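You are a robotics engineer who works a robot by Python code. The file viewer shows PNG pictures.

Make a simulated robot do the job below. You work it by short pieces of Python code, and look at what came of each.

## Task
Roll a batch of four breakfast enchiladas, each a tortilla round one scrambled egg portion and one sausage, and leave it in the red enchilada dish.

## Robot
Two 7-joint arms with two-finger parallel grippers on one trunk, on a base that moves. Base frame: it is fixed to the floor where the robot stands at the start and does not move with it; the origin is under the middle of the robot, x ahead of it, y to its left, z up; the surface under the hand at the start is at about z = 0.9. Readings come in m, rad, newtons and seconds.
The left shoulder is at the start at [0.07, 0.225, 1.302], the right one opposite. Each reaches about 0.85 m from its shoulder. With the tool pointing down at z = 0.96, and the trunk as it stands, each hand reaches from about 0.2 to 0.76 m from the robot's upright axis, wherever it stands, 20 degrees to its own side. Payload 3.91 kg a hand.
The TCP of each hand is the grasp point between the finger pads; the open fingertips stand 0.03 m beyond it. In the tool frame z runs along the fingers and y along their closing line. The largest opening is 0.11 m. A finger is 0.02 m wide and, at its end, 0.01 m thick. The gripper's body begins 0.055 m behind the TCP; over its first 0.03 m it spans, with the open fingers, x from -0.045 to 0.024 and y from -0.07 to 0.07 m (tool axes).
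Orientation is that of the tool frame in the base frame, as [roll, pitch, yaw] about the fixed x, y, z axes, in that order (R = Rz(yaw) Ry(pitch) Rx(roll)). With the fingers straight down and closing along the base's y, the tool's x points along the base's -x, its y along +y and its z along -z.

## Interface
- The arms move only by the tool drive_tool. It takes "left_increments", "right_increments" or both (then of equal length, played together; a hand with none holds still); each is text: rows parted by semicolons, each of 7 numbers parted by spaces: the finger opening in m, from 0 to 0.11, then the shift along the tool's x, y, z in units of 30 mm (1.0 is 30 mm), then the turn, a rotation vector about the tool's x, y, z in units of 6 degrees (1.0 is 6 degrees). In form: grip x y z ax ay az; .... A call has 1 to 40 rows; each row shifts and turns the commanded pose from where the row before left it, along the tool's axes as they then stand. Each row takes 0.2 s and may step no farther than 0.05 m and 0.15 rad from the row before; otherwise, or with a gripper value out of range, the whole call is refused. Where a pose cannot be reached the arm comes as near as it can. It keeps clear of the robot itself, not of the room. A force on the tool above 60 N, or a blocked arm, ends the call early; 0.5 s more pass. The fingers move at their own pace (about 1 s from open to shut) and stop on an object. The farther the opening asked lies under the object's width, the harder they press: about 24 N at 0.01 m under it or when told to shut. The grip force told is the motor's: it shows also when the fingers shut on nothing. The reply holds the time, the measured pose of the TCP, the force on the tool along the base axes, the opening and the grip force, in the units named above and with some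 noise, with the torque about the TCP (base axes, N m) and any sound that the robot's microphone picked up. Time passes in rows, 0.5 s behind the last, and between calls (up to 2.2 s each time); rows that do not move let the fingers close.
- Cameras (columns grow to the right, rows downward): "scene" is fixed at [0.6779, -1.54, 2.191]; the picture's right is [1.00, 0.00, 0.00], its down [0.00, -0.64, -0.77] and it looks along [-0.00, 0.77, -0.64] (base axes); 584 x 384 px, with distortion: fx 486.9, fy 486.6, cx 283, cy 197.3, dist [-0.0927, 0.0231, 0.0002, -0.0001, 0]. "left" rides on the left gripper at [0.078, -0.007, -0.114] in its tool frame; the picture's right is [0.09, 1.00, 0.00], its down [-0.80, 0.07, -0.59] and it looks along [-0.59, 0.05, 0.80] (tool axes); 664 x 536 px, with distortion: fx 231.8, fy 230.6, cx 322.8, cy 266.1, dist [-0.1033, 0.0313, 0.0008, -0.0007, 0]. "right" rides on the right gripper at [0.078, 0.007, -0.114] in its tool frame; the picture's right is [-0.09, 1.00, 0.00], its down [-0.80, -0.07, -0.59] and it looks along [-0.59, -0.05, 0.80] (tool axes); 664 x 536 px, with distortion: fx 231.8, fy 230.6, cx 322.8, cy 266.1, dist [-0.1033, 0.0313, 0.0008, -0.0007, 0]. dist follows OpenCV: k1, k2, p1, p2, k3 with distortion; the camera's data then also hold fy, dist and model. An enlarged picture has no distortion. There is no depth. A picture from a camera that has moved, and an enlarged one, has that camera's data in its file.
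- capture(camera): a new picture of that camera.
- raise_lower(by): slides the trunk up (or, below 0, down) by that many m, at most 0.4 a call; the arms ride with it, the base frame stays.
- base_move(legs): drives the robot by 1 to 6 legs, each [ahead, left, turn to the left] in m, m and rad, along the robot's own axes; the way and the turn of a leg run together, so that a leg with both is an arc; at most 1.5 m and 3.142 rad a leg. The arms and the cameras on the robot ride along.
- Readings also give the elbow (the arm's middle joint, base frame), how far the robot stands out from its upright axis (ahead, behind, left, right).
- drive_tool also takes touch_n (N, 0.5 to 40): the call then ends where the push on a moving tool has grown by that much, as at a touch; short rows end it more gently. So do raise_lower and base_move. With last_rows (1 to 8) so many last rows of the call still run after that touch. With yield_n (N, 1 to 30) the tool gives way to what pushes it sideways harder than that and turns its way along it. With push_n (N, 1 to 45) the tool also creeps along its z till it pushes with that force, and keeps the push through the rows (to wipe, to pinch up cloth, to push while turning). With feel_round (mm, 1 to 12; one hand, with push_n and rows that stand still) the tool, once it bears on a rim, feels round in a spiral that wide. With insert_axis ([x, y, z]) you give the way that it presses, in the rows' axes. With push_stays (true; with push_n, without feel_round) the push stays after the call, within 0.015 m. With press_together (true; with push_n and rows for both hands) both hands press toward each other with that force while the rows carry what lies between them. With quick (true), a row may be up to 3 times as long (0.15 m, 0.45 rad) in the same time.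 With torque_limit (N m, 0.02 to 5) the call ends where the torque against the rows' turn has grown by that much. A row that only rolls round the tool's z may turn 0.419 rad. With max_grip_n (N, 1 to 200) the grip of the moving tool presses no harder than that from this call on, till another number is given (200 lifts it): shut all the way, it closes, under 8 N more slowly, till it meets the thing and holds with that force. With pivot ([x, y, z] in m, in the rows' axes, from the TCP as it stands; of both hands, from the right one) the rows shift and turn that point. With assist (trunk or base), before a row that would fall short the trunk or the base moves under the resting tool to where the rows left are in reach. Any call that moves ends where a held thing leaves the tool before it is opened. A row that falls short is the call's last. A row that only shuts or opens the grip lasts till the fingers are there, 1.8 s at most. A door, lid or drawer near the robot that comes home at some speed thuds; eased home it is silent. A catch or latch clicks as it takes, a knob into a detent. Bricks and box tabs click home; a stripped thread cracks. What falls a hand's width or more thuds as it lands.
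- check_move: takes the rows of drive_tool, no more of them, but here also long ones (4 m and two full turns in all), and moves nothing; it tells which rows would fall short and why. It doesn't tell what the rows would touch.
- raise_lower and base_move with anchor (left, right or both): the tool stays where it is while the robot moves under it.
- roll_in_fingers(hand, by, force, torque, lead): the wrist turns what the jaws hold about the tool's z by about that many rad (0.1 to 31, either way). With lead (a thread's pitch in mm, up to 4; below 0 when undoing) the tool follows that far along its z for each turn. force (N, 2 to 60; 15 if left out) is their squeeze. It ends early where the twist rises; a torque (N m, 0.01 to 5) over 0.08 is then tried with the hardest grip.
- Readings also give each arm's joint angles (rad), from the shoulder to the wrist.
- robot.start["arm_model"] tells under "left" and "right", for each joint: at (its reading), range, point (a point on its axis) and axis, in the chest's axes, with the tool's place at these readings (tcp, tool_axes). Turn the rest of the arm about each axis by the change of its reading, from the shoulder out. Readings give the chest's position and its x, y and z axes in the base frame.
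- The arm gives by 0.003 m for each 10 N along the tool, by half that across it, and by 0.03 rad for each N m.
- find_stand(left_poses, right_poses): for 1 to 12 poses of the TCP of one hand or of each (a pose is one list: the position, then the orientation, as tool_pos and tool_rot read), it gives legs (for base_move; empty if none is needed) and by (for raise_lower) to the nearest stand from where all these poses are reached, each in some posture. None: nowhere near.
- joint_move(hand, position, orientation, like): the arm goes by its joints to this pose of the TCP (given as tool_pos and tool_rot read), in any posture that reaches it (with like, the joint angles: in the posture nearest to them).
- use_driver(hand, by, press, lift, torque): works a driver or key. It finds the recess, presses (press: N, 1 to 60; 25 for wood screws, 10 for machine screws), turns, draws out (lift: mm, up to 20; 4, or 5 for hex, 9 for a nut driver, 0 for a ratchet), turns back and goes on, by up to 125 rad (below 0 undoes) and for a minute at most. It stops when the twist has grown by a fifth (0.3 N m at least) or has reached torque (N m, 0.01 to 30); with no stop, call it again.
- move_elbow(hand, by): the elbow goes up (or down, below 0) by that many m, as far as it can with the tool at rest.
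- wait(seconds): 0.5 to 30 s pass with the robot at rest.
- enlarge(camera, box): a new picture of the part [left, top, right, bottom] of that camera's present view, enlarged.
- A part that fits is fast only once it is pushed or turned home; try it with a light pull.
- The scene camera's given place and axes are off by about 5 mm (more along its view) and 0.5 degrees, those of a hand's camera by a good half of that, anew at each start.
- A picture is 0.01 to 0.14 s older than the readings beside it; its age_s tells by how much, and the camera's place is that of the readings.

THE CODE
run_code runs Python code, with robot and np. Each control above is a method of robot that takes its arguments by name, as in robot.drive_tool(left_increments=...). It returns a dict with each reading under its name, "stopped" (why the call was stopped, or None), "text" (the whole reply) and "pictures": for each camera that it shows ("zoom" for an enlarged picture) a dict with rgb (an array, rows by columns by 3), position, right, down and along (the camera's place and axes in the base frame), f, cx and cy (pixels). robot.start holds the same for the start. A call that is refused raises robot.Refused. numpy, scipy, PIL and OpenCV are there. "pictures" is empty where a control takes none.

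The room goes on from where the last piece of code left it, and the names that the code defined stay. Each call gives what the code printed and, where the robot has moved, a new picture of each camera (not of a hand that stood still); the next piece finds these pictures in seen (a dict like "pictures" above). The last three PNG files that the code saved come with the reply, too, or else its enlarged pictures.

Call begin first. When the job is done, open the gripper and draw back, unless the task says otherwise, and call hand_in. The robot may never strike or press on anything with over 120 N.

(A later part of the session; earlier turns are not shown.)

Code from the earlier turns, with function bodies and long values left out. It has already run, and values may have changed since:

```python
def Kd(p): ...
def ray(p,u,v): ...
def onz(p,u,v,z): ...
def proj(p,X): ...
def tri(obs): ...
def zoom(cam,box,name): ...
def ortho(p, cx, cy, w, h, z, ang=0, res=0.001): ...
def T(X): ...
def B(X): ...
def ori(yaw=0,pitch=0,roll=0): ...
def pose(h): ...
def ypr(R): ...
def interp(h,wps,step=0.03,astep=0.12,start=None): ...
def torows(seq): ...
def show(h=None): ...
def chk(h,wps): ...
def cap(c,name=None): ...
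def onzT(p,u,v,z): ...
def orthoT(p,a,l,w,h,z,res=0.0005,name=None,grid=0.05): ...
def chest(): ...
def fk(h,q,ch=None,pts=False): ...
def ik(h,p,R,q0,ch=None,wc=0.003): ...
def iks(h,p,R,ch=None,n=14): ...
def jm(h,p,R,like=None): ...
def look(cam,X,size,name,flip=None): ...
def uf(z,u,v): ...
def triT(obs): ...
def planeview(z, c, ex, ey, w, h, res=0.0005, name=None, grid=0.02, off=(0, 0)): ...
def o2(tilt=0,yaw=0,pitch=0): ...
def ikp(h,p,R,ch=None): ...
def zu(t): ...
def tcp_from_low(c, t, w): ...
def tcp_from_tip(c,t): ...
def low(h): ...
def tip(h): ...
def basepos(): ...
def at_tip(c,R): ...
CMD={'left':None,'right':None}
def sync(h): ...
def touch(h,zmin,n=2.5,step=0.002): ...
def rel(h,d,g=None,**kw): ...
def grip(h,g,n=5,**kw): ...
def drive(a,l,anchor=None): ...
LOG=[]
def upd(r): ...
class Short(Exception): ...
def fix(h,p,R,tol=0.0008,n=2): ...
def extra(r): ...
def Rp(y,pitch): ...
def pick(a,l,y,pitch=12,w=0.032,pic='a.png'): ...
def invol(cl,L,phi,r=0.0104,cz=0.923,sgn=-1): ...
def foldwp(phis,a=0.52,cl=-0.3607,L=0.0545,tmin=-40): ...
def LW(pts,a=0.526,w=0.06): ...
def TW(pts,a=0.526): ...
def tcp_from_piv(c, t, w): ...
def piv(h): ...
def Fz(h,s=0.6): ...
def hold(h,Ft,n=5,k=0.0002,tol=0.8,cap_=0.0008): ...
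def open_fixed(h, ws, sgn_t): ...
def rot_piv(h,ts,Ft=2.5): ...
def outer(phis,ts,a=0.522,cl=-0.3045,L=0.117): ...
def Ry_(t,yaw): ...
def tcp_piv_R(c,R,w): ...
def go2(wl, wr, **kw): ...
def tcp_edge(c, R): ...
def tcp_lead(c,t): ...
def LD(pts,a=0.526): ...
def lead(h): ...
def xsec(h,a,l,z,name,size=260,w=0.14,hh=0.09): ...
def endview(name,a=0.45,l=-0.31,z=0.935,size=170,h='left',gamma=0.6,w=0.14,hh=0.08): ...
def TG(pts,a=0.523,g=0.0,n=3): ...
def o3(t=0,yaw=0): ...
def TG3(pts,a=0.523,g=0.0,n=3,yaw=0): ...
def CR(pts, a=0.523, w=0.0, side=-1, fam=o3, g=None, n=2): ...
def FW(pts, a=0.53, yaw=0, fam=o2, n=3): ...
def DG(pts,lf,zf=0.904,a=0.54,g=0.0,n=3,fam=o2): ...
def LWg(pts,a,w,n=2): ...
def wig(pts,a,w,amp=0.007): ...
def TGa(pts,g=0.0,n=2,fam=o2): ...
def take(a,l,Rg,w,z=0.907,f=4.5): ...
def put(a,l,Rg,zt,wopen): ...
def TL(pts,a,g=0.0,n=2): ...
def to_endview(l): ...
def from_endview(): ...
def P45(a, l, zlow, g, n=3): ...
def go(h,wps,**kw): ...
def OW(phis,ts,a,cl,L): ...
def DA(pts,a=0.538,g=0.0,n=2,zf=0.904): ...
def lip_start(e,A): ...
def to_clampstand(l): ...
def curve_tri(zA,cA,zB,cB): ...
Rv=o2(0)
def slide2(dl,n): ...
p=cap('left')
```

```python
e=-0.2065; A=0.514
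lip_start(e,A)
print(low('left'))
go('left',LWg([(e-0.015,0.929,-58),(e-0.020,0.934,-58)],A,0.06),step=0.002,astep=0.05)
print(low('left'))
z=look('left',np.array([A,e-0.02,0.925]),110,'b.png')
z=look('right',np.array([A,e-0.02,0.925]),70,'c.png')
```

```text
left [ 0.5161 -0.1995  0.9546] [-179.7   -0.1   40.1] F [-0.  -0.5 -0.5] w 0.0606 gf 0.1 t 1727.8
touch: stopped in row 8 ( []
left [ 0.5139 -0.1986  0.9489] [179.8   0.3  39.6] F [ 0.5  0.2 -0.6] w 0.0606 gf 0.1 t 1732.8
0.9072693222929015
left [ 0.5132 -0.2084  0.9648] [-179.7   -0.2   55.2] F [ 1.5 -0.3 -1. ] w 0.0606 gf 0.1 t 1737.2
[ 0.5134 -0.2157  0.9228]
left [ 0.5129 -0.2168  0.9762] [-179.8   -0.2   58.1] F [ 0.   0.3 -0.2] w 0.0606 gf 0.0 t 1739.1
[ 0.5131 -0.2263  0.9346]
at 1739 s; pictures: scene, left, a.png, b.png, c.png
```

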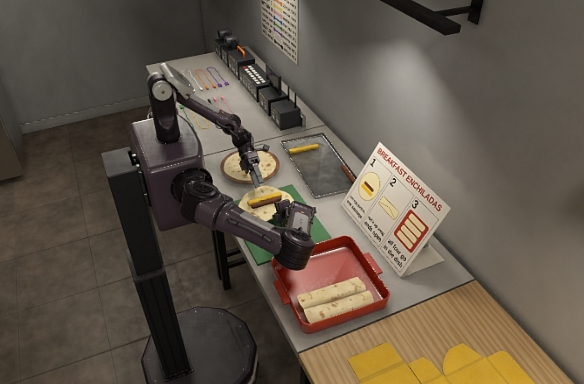

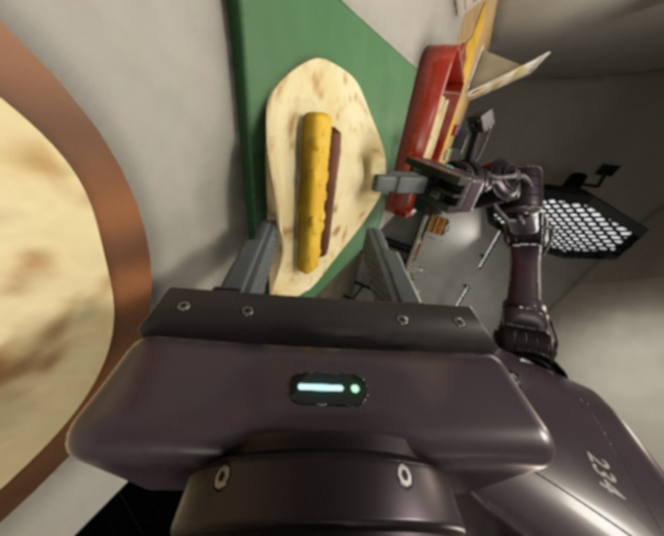

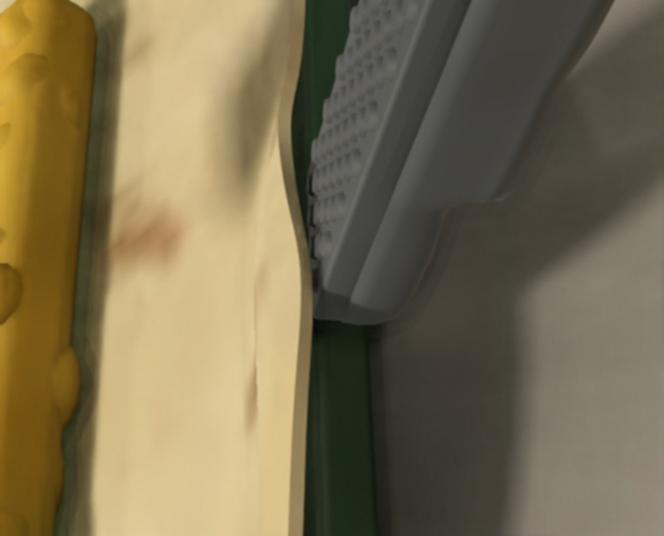

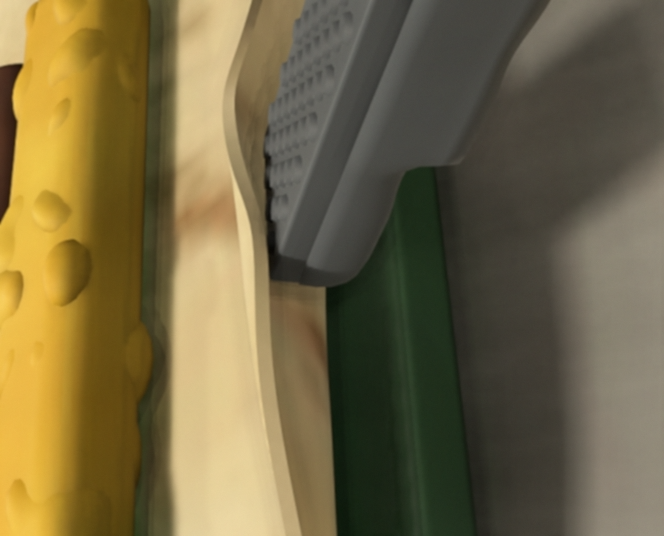

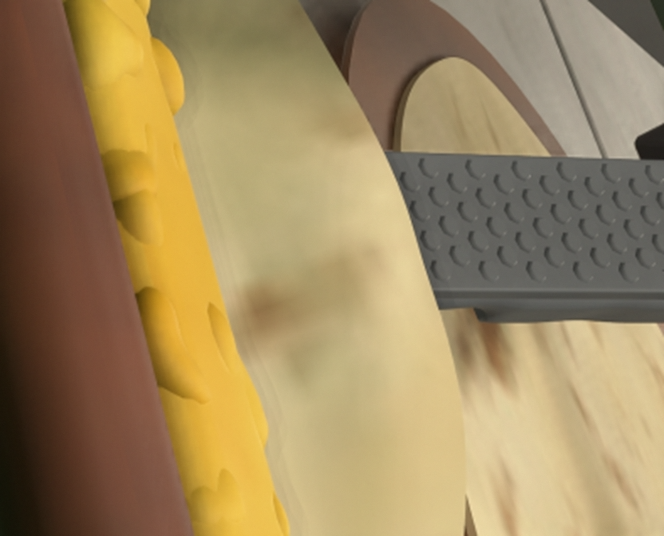

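```python
go('left',LWg([(e-0.027,0.9345,-56),(e-0.033,0.9320,-50)],A,0.06),step=0.002,astep=0.05)
print(low('left'))
z=look('left',np.array([A,e-0.03,0.925]),110,'a.png')
go('left',LWg([(e-0.037,0.9295,-42)],A,0.07,n=4),step=0.002,astep=0.05)
print(low('left'))
z=look('left',np.array([A,e-0.03,0.925]),110,'b.png')
```

```text
left [ 0.5135 -0.2361  0.974 ] [-179.7   -0.    50.2] F [-0.6 -0.5 -0.1] w 0.0606 gf 0.1 t 1741.6
[ 0.5136 -0.2398  0.9315]
left [ 0.5142 -0.2501  0.976 ] [-179.7    0.    42. ] F [-1.1 -0.4  0.9] w 0.0702 gf 0.1 t 1743.5
[ 0.5142 -0.2441  0.9302]
at 1744 s; pictures: scene, left, a.png, b.png
```

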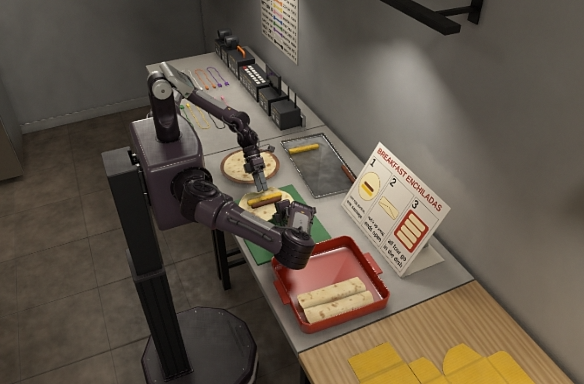

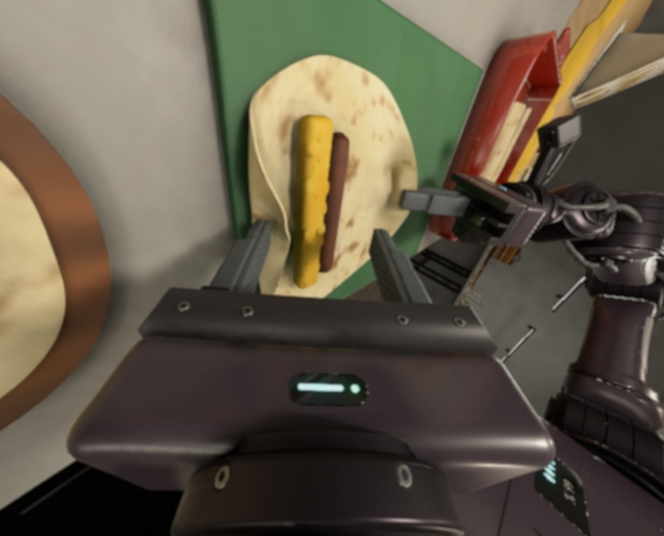

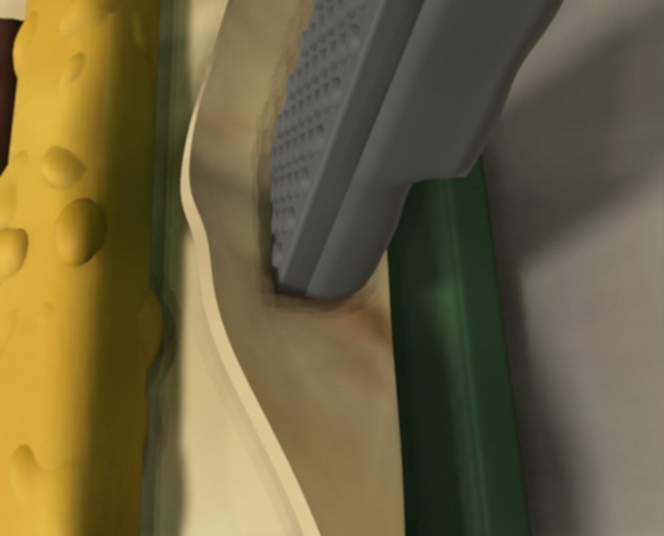

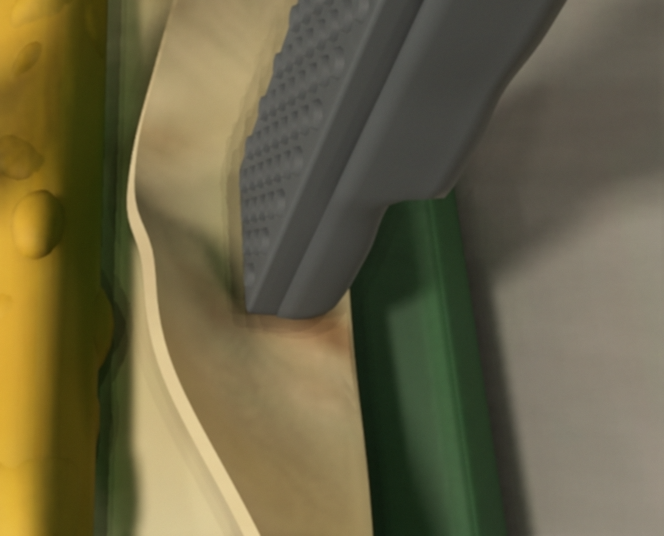

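```python
for (u,v,zz) in [(352,330,0.917),(362,400,0.917),(372,520,0.917),(447,400,0.9116),(475,400,0.9116),(132,190,0.932),(132,190,0.928),(250,315,0.930)]:
    print(u,v,zz,onzT(*uf(z,u,v),zz).round(4))
zr=look('right',np.array([A,e-0.04,0.925]),70,'c.png')
```

```text
352 330 0.917 [ 0.5206 -0.2368  0.917 ]
362 400 0.917 [ 0.5294 -0.2364  0.917 ]
372 520 0.917 [ 0.5429 -0.2367  0.917 ]
447 400 0.9116 [ 0.5289 -0.2288  0.9116]
475 400 0.9116 [ 0.5296 -0.2256  0.9116]
132 190 0.932 [ 0.502 -0.258  0.932]
132 190 0.928 [ 0.4991 -0.2609  0.928 ]
250 315 0.93 [ 0.5225 -0.2428  0.93  ]
at 1744 s; pictures: c.png
```

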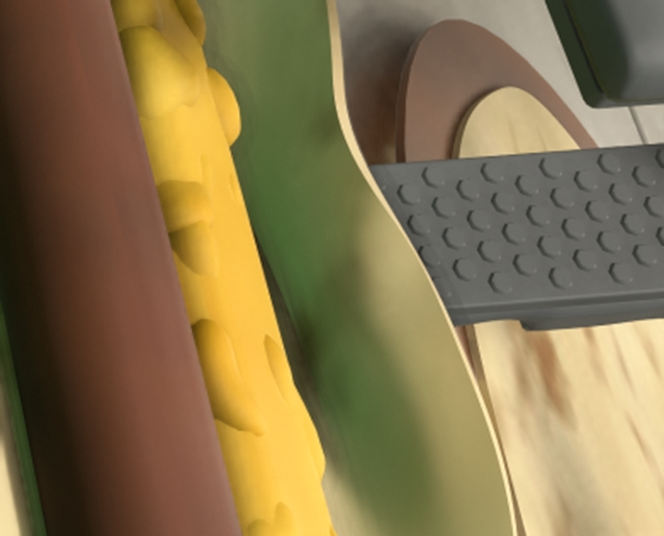

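```python
go('left',LWg([(e-0.034,0.9275,-36),(e-0.031,0.9255,-28)],A,0.075,n=4),step=0.002,astep=0.04,touch_n=5)
print(low('left'))
z=look('left',np.array([A,e-0.03,0.92]),110,'a.png')
```

```text
left [ 0.5134 -0.2569  0.9703] [-179.7   -0.2   28. ] F [-0.   0.2 -0.3] w 0.0749 gf 0.1 t 1745.7
[ 0.5135 -0.2379  0.9262]
at 1746 s; pictures: scene, left, a.png
```

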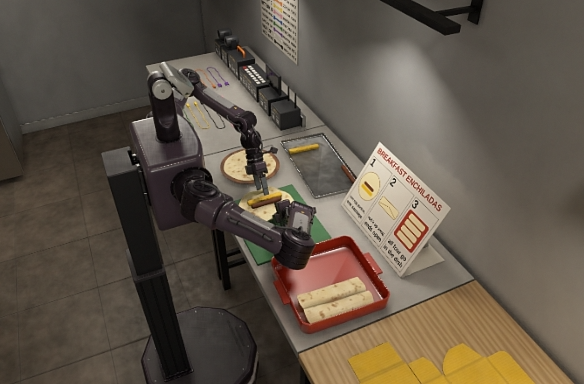

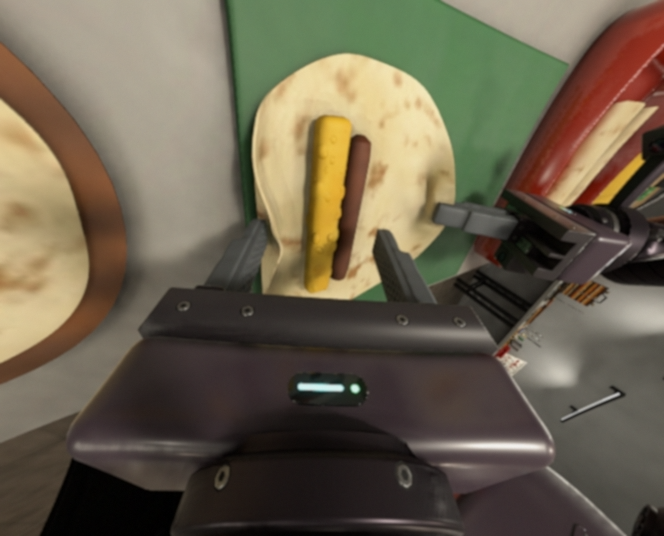

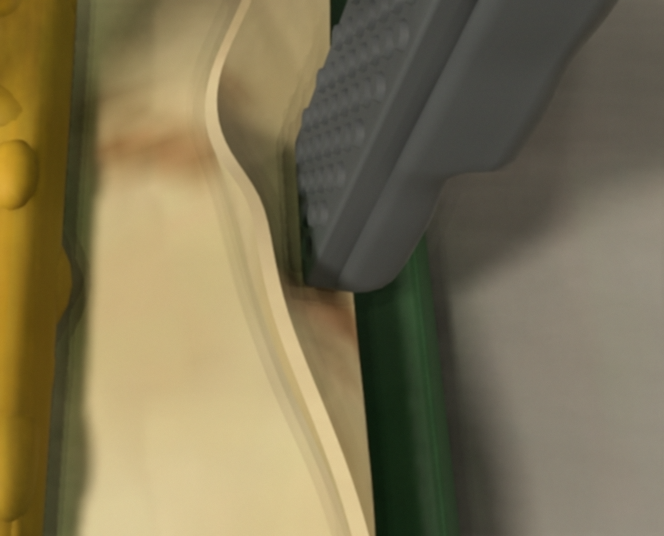

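```python
for (u,v,zz) in [(355,300,0.917),(364,400,0.917),(374,520,0.917),(212,100,0.932),(212,100,0.936)]:
    print(u,v,zz,onzT(*uf(z,u,v),zz).round(4))
go('left',LWg([(e-0.0335,0.9240,-22),(e-0.0355,0.9222,-17)],A,0.08,n=4),step=0.001,astep=0.04,touch_n=5)
print(low('left'))
z=look('left',np.array([A,e-0.03,0.92]),110,'a.png')
```

```text
355 300 0.917 [ 0.5193 -0.2336  0.917 ]
364 400 0.917 [ 0.5316 -0.2335  0.917 ]
374 520 0.917 [ 0.545  -0.2335  0.917 ]
212 100 0.932 [ 0.4972 -0.2458  0.932 ]
212 100 0.936 [ 0.5    -0.2444  0.936 ]
left [ 0.5132 -0.2714  0.9626] [-179.7   -0.2   16.9] F [-0.1  0.7  0.3] w 0.0803 gf 0.0 t 1750.0
[ 0.5131 -0.2417  0.9222]
at 1750 s; pictures: scene, left, a.png
```

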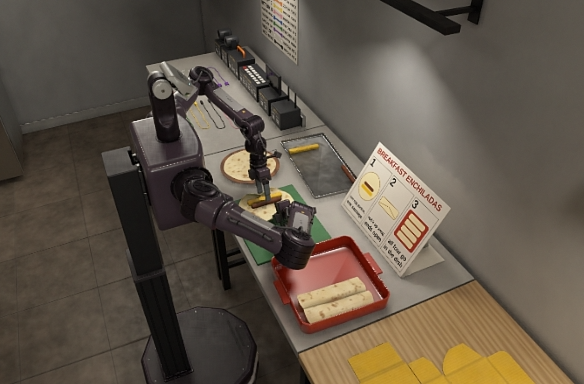

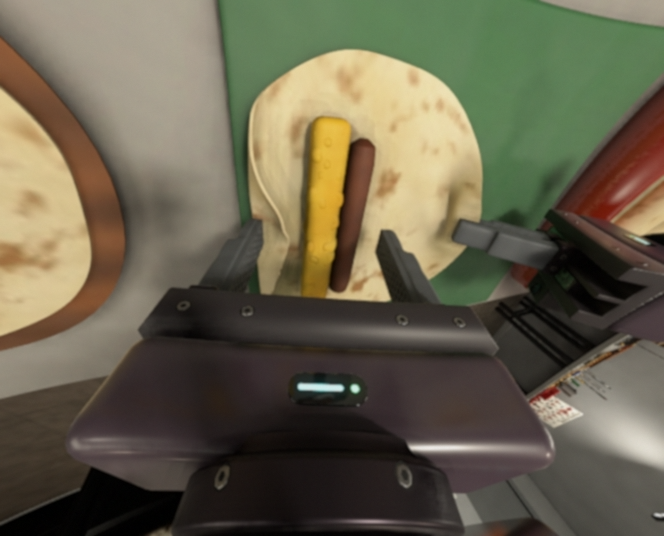

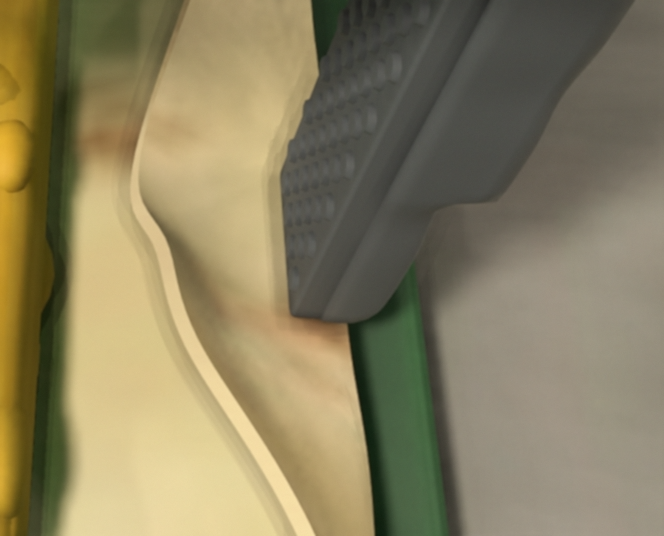

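```python
for (u,v,zz) in [(350,330,0.916),(362,400,0.916),(374,520,0.917),(135,180,0.926),(135,180,0.930)]:
    print(u,v,zz,onzT(*uf(z,u,v),zz).round(4))
go('left',LWg([(e-0.0335,0.9210,-15)],A,0.08,n=4),step=0.001,astep=0.04,touch_n=4)
print(low('left'))
z=look('left',np.array([A,e-0.03,0.92]),110,'a.png')
for (u,v,zz) in [(350,330,0.916),(362,400,0.916)]:
    print(u,v,zz,onzT(*uf(z,u,v),zz).round(4))
go('left',LWg([(e-0.031,0.925,-15),(e-0.022,0.935,-15),(e-0.012,0.955,-15)],A,0.08,n=3),step=0.004)
z=look('left',np.array([A,e-0.03,0.925]),130,'b.png')
zr=look('right',np.array([A,e-0.04,0.925]),110,'c.png')
```

```text
350 330 0.916 [ 0.5217 -0.2339  0.916 ]
362 400 0.916 [ 0.5304 -0.2333  0.916 ]
374 520 0.917 [ 0.5442 -0.2333  0.917 ]
135 180 0.926 [ 0.5051 -0.2578  0.926 ]
135 180 0.93 [ 0.5075 -0.257   0.93  ]
left [ 0.5129 -0.2704  0.962 ] [-179.6   -0.3   15. ] F [ 0.1  0.4 -0.9] w 0.0803 gf 0.1 t 1751.9
[ 0.5128 -0.2395  0.9226]
350 330 0.916 [ 0.5218 -0.2333  0.916 ]
362 400 0.916 [ 0.5303 -0.2327  0.916 ]
left [ 0.5117 -0.2502  0.995 ] [-179.6   -0.3   15. ] F [0.6 0.6 0.4] w 0.0803 gf 0.1 t 1755.6
at 1756 s; pictures: scene, left, a.png, b.png, c.png
```

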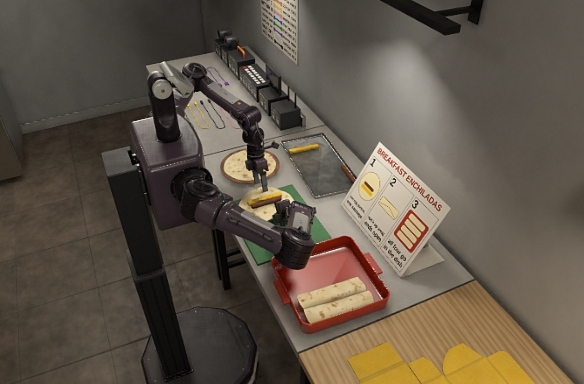

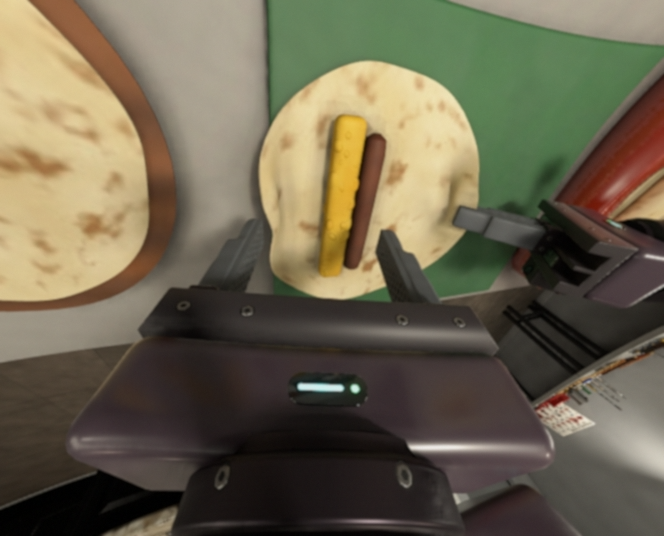

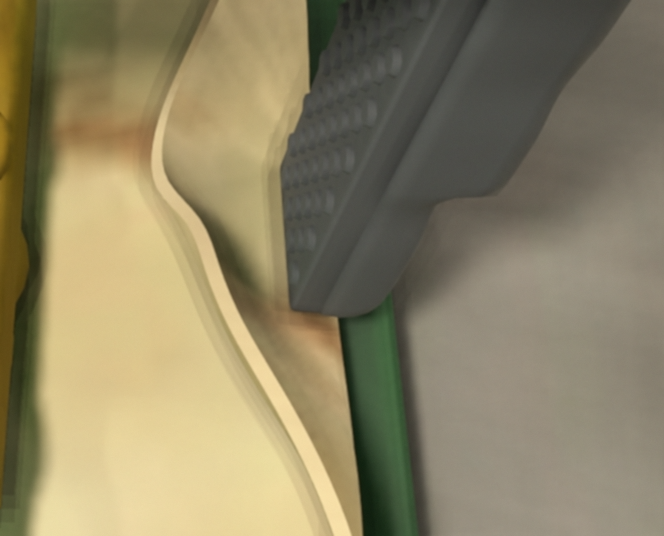

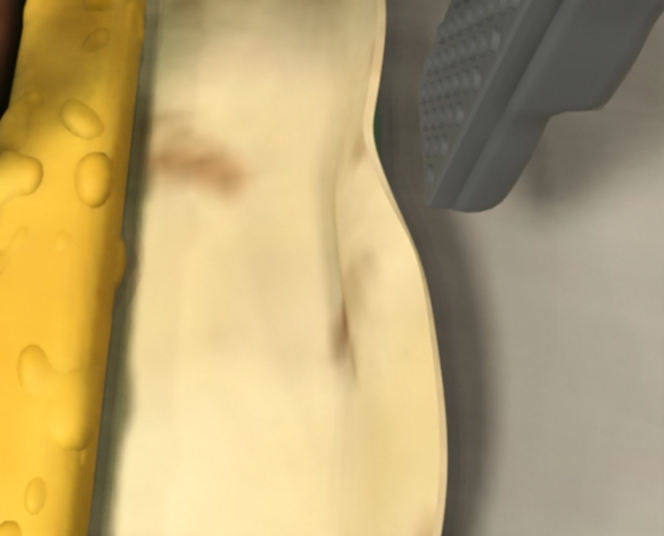

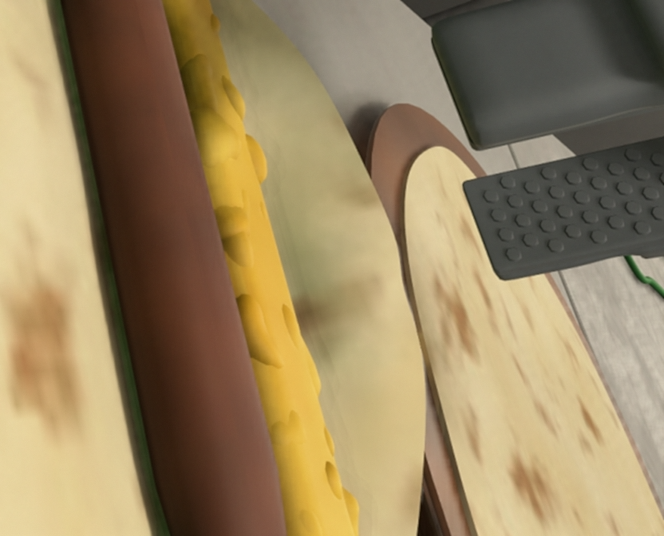

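```python
cL=[(384,10),(378,70),(372,120),(385,175),(415,250),(435,350),(444,460)]
cR=[(255,0),(310,60),(350,130),(385,230),(412,310),(423,370),(420,480),(415,530)]
curve_tri(z,cL,zr,cR)
for (u,v,zz) in [(330,200,0.916),(340,320,0.916)]:
    print(u,v,zz,onzT(*uf(z,u,v),zz).round(4))
```

```text
(384, 10) [ 0.4705 -0.2241  0.9305] 1.1
(378, 70) [ 0.4849 -0.2255  0.9335] 1.6
(372, 120) [ 0.4951 -0.2267  0.9345] 0.8
(385, 175) [ 0.5049 -0.225   0.934 ] 0.8
(415, 250) [ 0.5172 -0.2211  0.933 ] 0.9
(435, 350) [ 0.5321 -0.2192  0.9315] 1.4
(444, 460) [ 0.5461 -0.2191  0.9265] 0.8
330 200 0.916 [ 0.5004 -0.2359  0.916 ]
340 320 0.916 [ 0.522  -0.2345  0.916 ]
at 1756 s; pictures: none, as the robot has not moved
```

```python
A2=0.520
go('left',LWg([(e-0.005,0.945,-28),(e-0.006,0.929,-30)],A2,0.08,n=3),step=0.005)
go('left',LWg([(e-0.022,0.929,-30),(e-0.030,0.9265,-26),(e-0.0345,0.9230,-18),(e-0.036,0.9215,-14)],A2,0.08,n=3),step=0.002,astep=0.04)
print(low('left'))
z=look('left',np.array([A,e-0.03,0.92]),110,'a.png')
CMD['left']=None
dz=low('left')[2]-0.9188
rel('left',[0,0,-dz],step=0.0007,touch_n=4)
print(low('left'))
z=look('left',np.array([A,e-0.03,0.92]),110,'b.png')
for (u,v,zz) in [(350,330,0.916),(362,400,0.916)]:
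    print(u,v,zz,onzT(*uf(z,u,v),zz).round(4))
```

```text
left [ 0.5191 -0.2315  0.9738] [-179.9   -0.3   29.9] F [ 0.2  0.6 -0.6] w 0.0803 gf 0.1 t 1757.6
left [ 0.5201 -0.2737  0.9609] [-179.9   -0.3   14. ] F [ 0.4  0.2 -0.4] w 0.0803 gf 0.0 t 1762.8
[ 0.5202 -0.242   0.9221]
left [ 0.5193 -0.2731  0.9574] [-179.9   -0.3   14. ] F [ 0.4 -0.1  0.3] w 0.0803 gf 0.3 t 1764.8
[ 0.5194 -0.2414  0.9186]
350 330 0.916 [ 0.5216 -0.2335  0.916 ]
362 400 0.916 [ 0.5305 -0.233   0.916 ]
at 1765 s; pictures: scene, left, a.png, b.png
```

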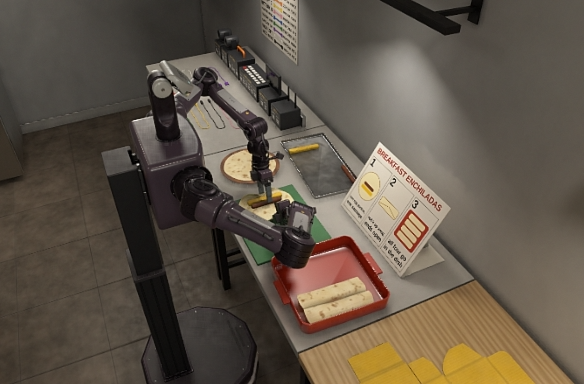

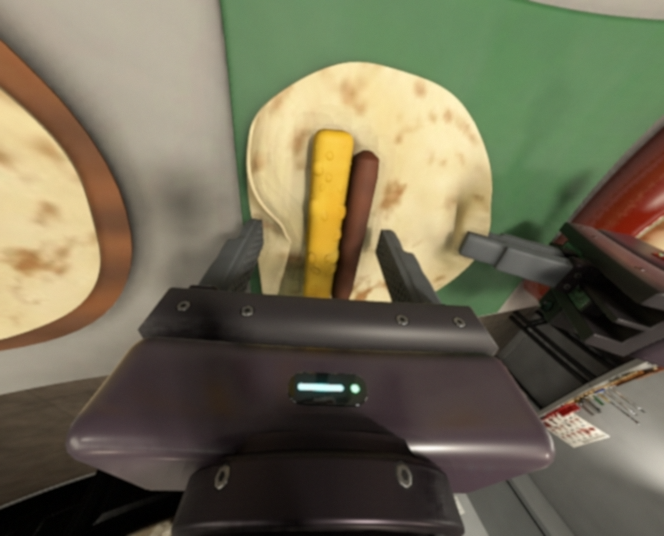

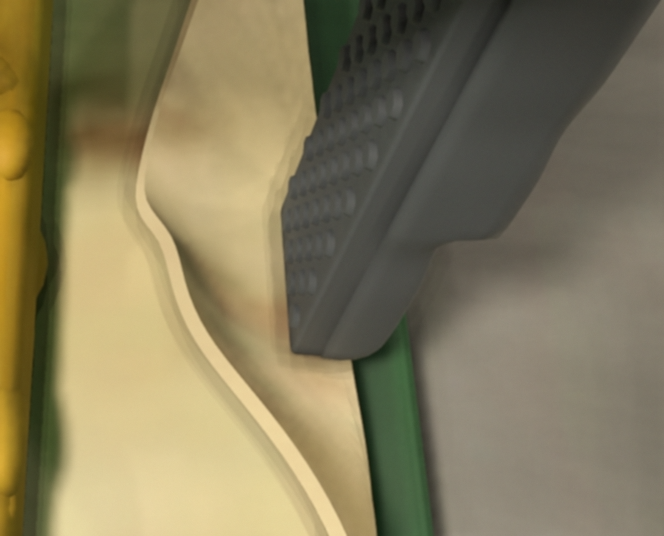

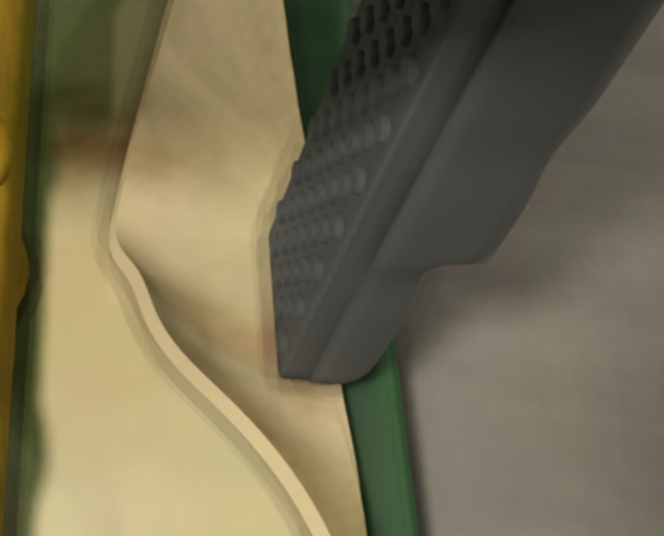

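```python
go('left',LWg([(e-0.033,0.925,-15),(e-0.022,0.937,-15),(e-0.012,0.955,-15)],A,0.08,n=3),step=0.004)
z=look('left',np.array([A,e-0.03,0.925]),130,'b.png')
zr=look('right',np.array([A,e-0.04,0.925]),110,'c.png')
```

```text
left [ 0.5129 -0.2498  0.9952] [-179.9    0.2   14.9] F [-0.2  1.2 -0.6] w 0.0803 gf 0.1 t 1767.9
at 1768 s; pictures: scene, left, b.png, c.png
```

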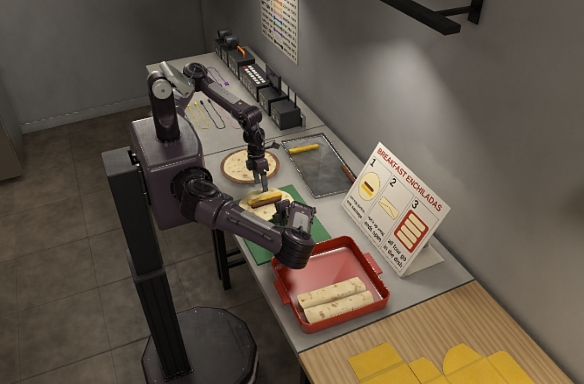

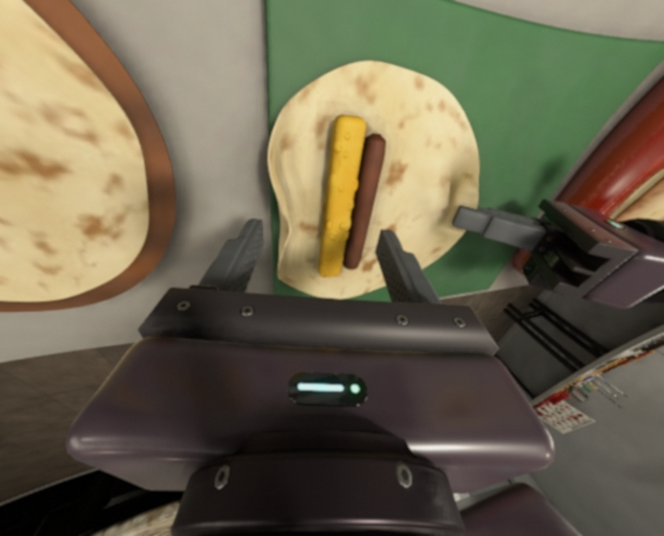

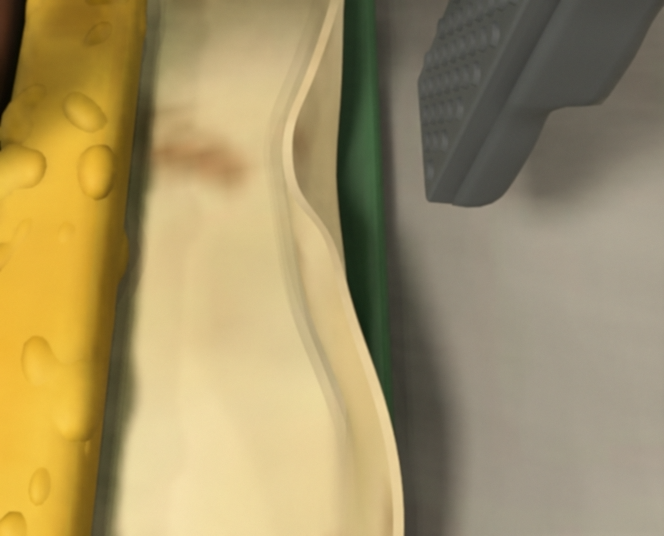

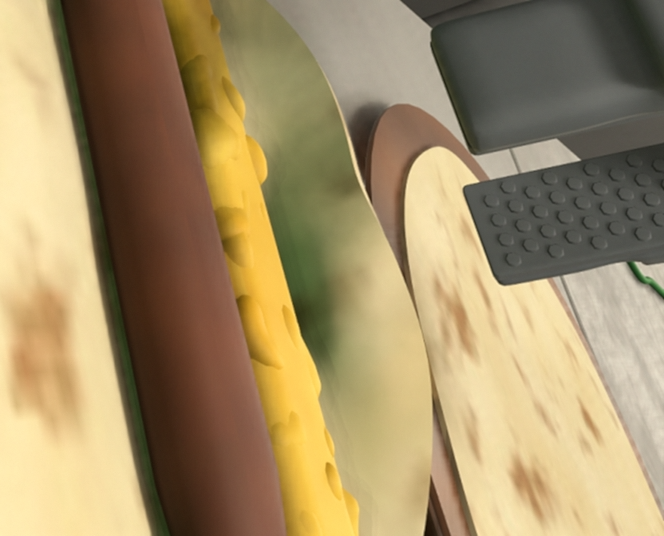

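```python
cL=[(333,10),(310,70),(290,130),(292,185),(325,235),(350,300),(380,390),(398,480)]
cR=[(275,0),(320,65),(342,125),(358,185),(390,250),(415,320),(430,390),(428,480),(420,530)]
curve_tri(z,cL,zr,cR)
for (u,v,zz) in [(338,160,0.916),(342,250,0.916),(135,150,0.925),(105,400,0.925)]:
    print(u,v,zz,onzT(*uf(z,u,v),zz).round(4))
```

```text
(333, 10) [ 0.4722 -0.2327  0.934 ] 1.1
(310, 70) [ 0.4855 -0.2366  0.9355] 1.2
(290, 130) [ 0.4975 -0.2398  0.9365] 1.1
(292, 185) [ 0.5077 -0.2393  0.937 ] 1.4
(325, 235) [ 0.5161 -0.2343  0.9365] 1.3
(350, 300) [ 0.5262 -0.2308  0.936 ] 1.1
(380, 390) [ 0.5385 -0.2272  0.9335] 1.4
(398, 480) [ 0.5495 -0.2255  0.9295] 0.7
338 160 0.916 [ 0.4925 -0.2342  0.916 ]
342 250 0.916 [ 0.5097 -0.2339  0.916 ]
135 150 0.925 [ 0.4936 -0.2697  0.925 ]
105 400 0.925 [ 0.5379 -0.2706  0.925 ]
at 1768 s; pictures: none, as the robot has not moved
```

```python
go('left',[(np.array([0.49,-0.24,1.02]),o2(0),0.06,2)],step=0.02)
print(tip('right'))
CMD['right']=None
go('right',TL([(-0.416,0.930,51),(-0.435,0.928,52)],0.5145),step=0.003)
print(tip('right'))
p=cap('left'); orthoT(p,0.515,-0.33,0.26,0.26,0.916,0.0004,'b.png',grid=0.02)
```

```text
left [ 0.4898 -0.2387  1.0207] [-179.9    0.1    0.2] F [ 0.7 -0.7  1.1] w 0.0603 gf 0.1 t 1769.0
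[ 0.5144 -0.4083  0.9346]
right [ 0.5151 -0.457   0.9457] [180.    0.3 -51.9] F [-0.1 -0.2 -0.1] w 0.0019 gf 9.4 t 1772.0
[ 0.515  -0.4334  0.9272]
at 1772 s; pictures: scene, right, left, b.png
```

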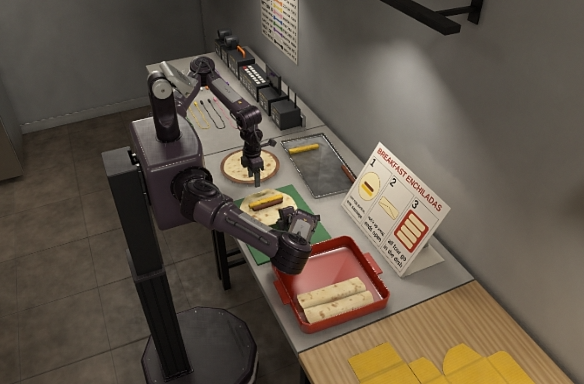

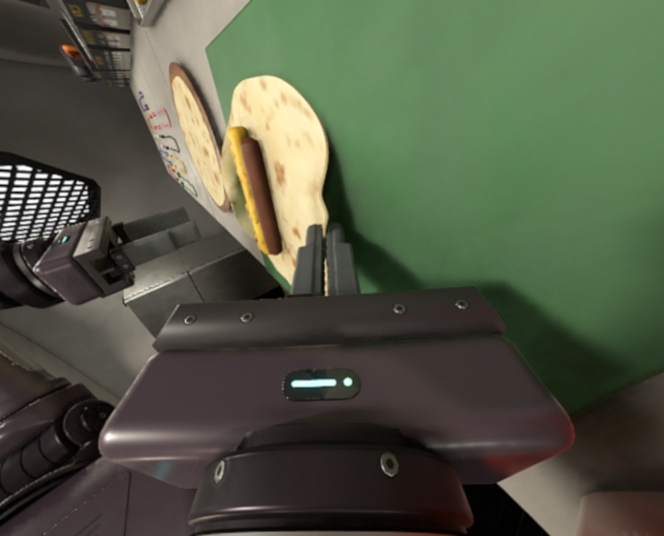

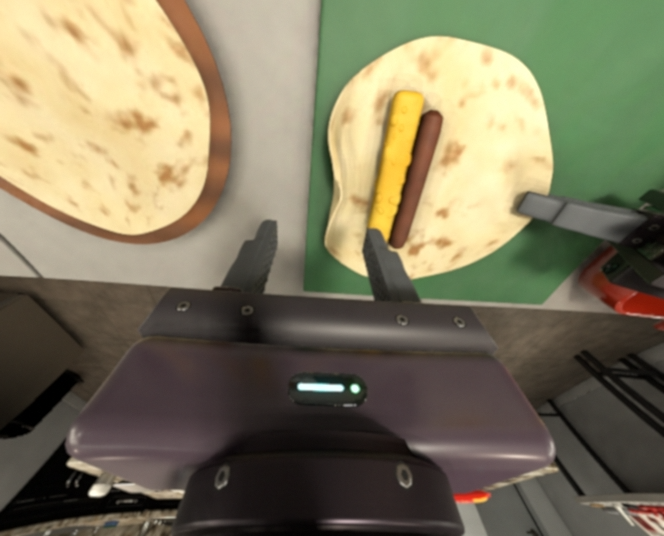

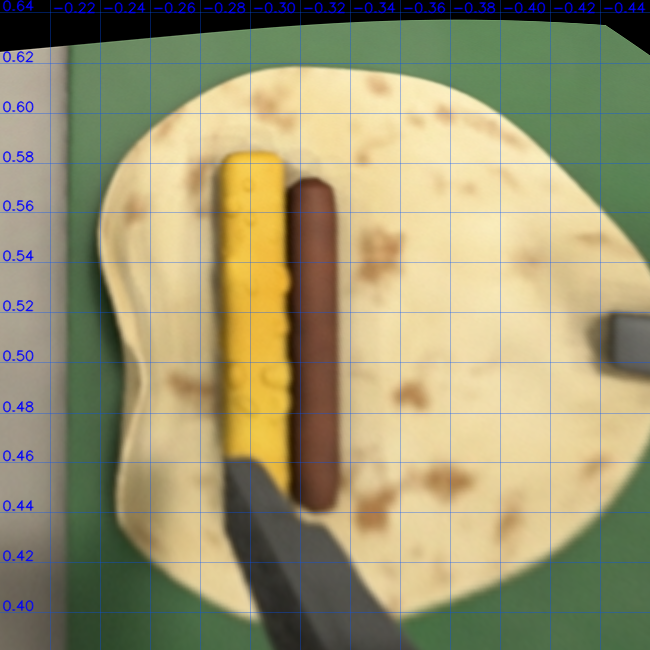

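```python
Af=0.512
go('left',TL([(-0.345,0.975,-8),(-0.350,0.94,-5),(-0.350,0.9185,-3)],Af,g=0.0,n=3),step=0.012)
go('left',TL([(-0.323,0.9185,-3)],Af,g=0.0,n=3),step=0.002,touch_n=4)
print(tip('left'))
z=look('left',np.array([A,-0.275,0.925]),200,'a.png')
p=cap('left'); orthoT(p,0.535,-0.29,0.16,0.16,0.925,0.0003,'b.png',grid=0.01)
```

```text
left [ 0.5105 -0.3493  0.9471] [-179.8   -0.     3.2] F [0.  1.1 0.1] w 0.0002 gf 17.6 t 1776.0
left [ 0.5125 -0.3217  0.9481] [-179.8    0.1    3.2] F [-0.2 -0.2  0. ] w 0.0002 gf 17.0 t 1779.2
[ 0.5125 -0.3234  0.9181]
at 1779 s; pictures: scene, left, a.png, b.png
```

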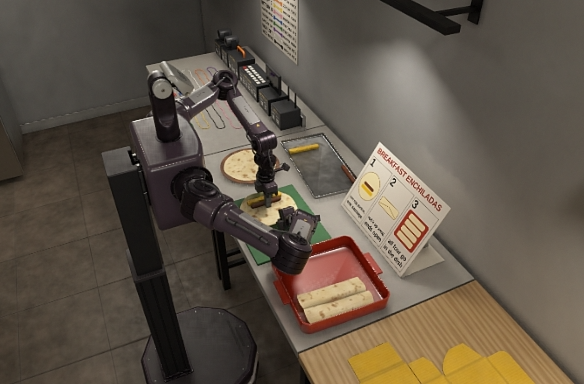

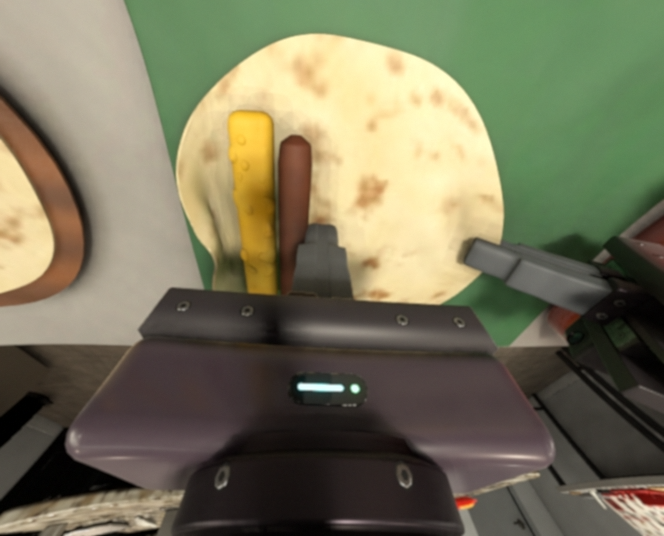

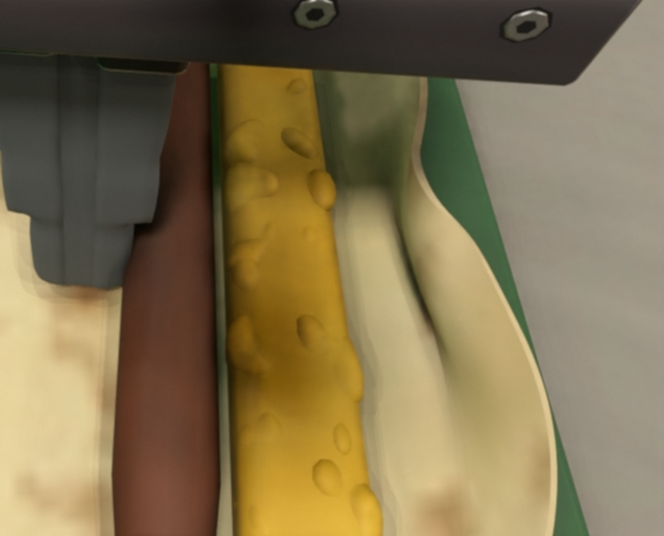

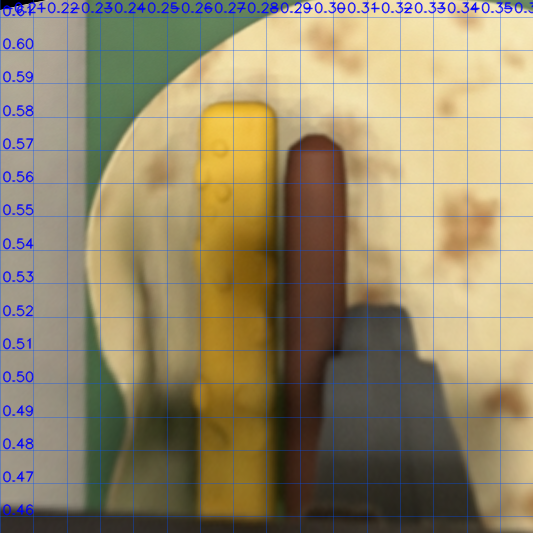

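```python
go('left',TL([(-0.313,0.9185,-3)],Af,g=0.0,n=3),step=0.002,touch_n=4)
print(tip('left'))
go('left',TL([(-0.317,0.921,-3),(-0.318,0.96,-3)],Af,g=0.0,n=3),step=0.01)
go('left',[(np.array([0.49,-0.26,1.01]),o2(0),0.09,2)],step=0.02)
p=cap('left'); orthoT(p,0.515,-0.29,0.16,0.22,0.928,0.0003,'b.png',grid=0.01)
z=look('left',np.array([A,-0.265,0.925]),200,'a.png')
print(tip('right'))
```

```text
left [ 0.5113 -0.3132  0.9491] [-179.8    0.1    3.2] F [-0.1  0.1 -0.7] w 0.0002 gf 16.8 t 1780.5
[ 0.5113 -0.3149  0.9191]
left [ 0.511  -0.319   0.9911] [-179.8   -0.     3.2] F [ 0.5  0.4 -0.6] w 0.0002 gf 17.2 t 1782.5
left [ 0.49   -0.2591  1.01  ] [-179.8    0.1    0.1] F [-0.2  1.4  0. ] w 0.0902 gf 0.0 t 1783.9
[ 0.5154 -0.4333  0.9269]
at 1784 s; pictures: scene, left, b.png, a.png
```

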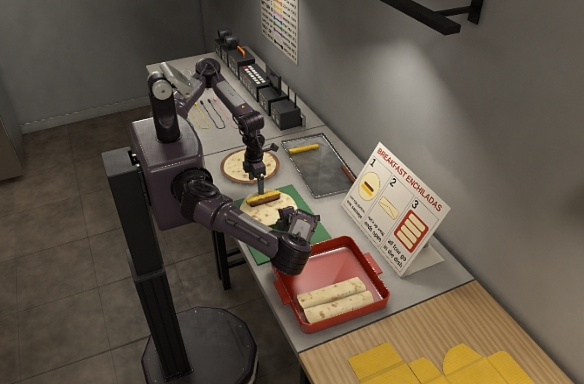

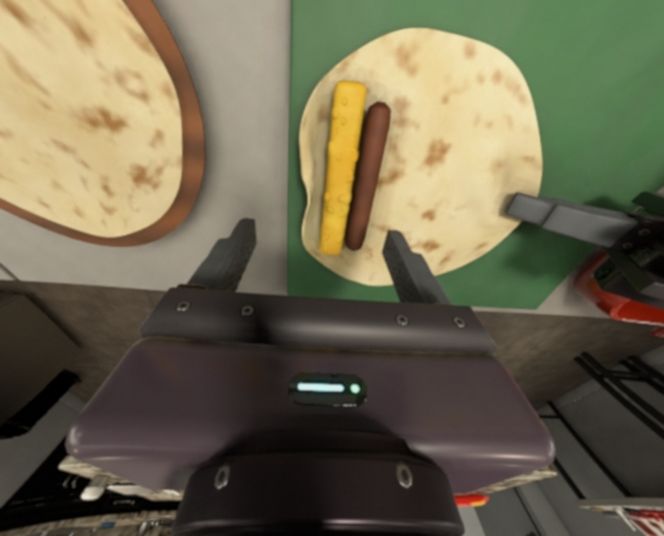

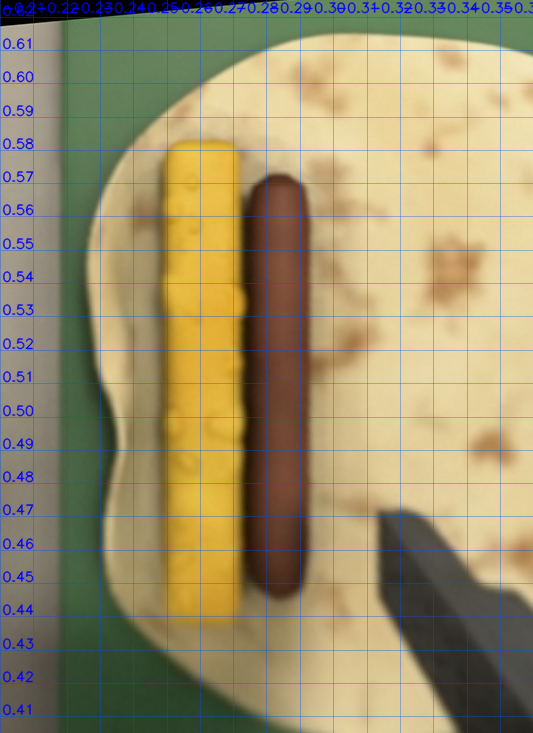

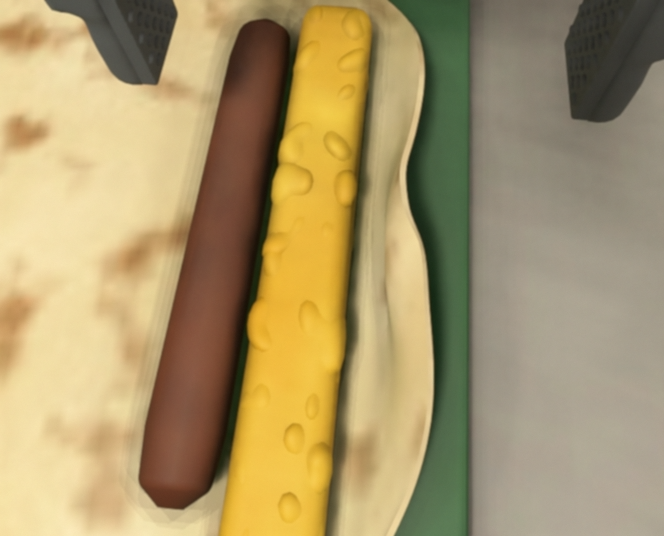

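```python
print(type(LOG),len(LOG)); print(str(LOG[-1])[:300])
go('left',[(np.array([0.48,-0.17,1.05]),o2(-20),0.06,2)],step=0.03)
drive(0.09,-0.12,'right')
go('left',[(np.array([0.45,0.10,1.0]),o2(-35),0.11,2)],step=0.03)
print(tip('right'))
z=look('left',np.array([A,-0.265,0.925]),150,'a.png')
```

```text
<class 'list'> 870
clock: 1783.9
left_tool_pos: [0.5532, -0.0346, 1.01]
left_tool_rot: [3.14, 0.002, 0.428]
left_force: [-0.8, 1.2, 0.0]
left_wrist_torque: [-0.03, 0.05, 0.01]
left_gripper_width: 0.0902
left_gripper_force: 0.0
left_joint angles: [1.901, 0.724, -2.049, 2.168, -1.223, 0.061, -0.168]
left_elbow: [0.3759,
left [ 0.4797 -0.1732  1.0487] [-179.9    0.1   20.2] F [-0.3 -0.7  0. ] w 0.0602 gf 0.0 t 1785.6
None [] (array([ 0.0895, -0.1207]), -0.0040000000000000036)
left [0.4557 0.117  1.0493] [-179.9    0.1   20.2] F [0.1 0.4 0.9] w 0.0602 gf 0.2 t 1792.1
right [ 0.5152 -0.459   0.9455] [180.    0.1 -51.9] F [-0.   0.9  0.1] w 0.0019 gf 9.7 t 1792.1
left [0.4505 0.0987 1.0016] [179.8  -0.   35. ] F [-0.2 -0.  -0.3] w 0.1097 gf 0.1 t 1793.8
[ 0.5155 -0.4353  0.9269]
at 1794 s; pictures: scene, left, a.png
```

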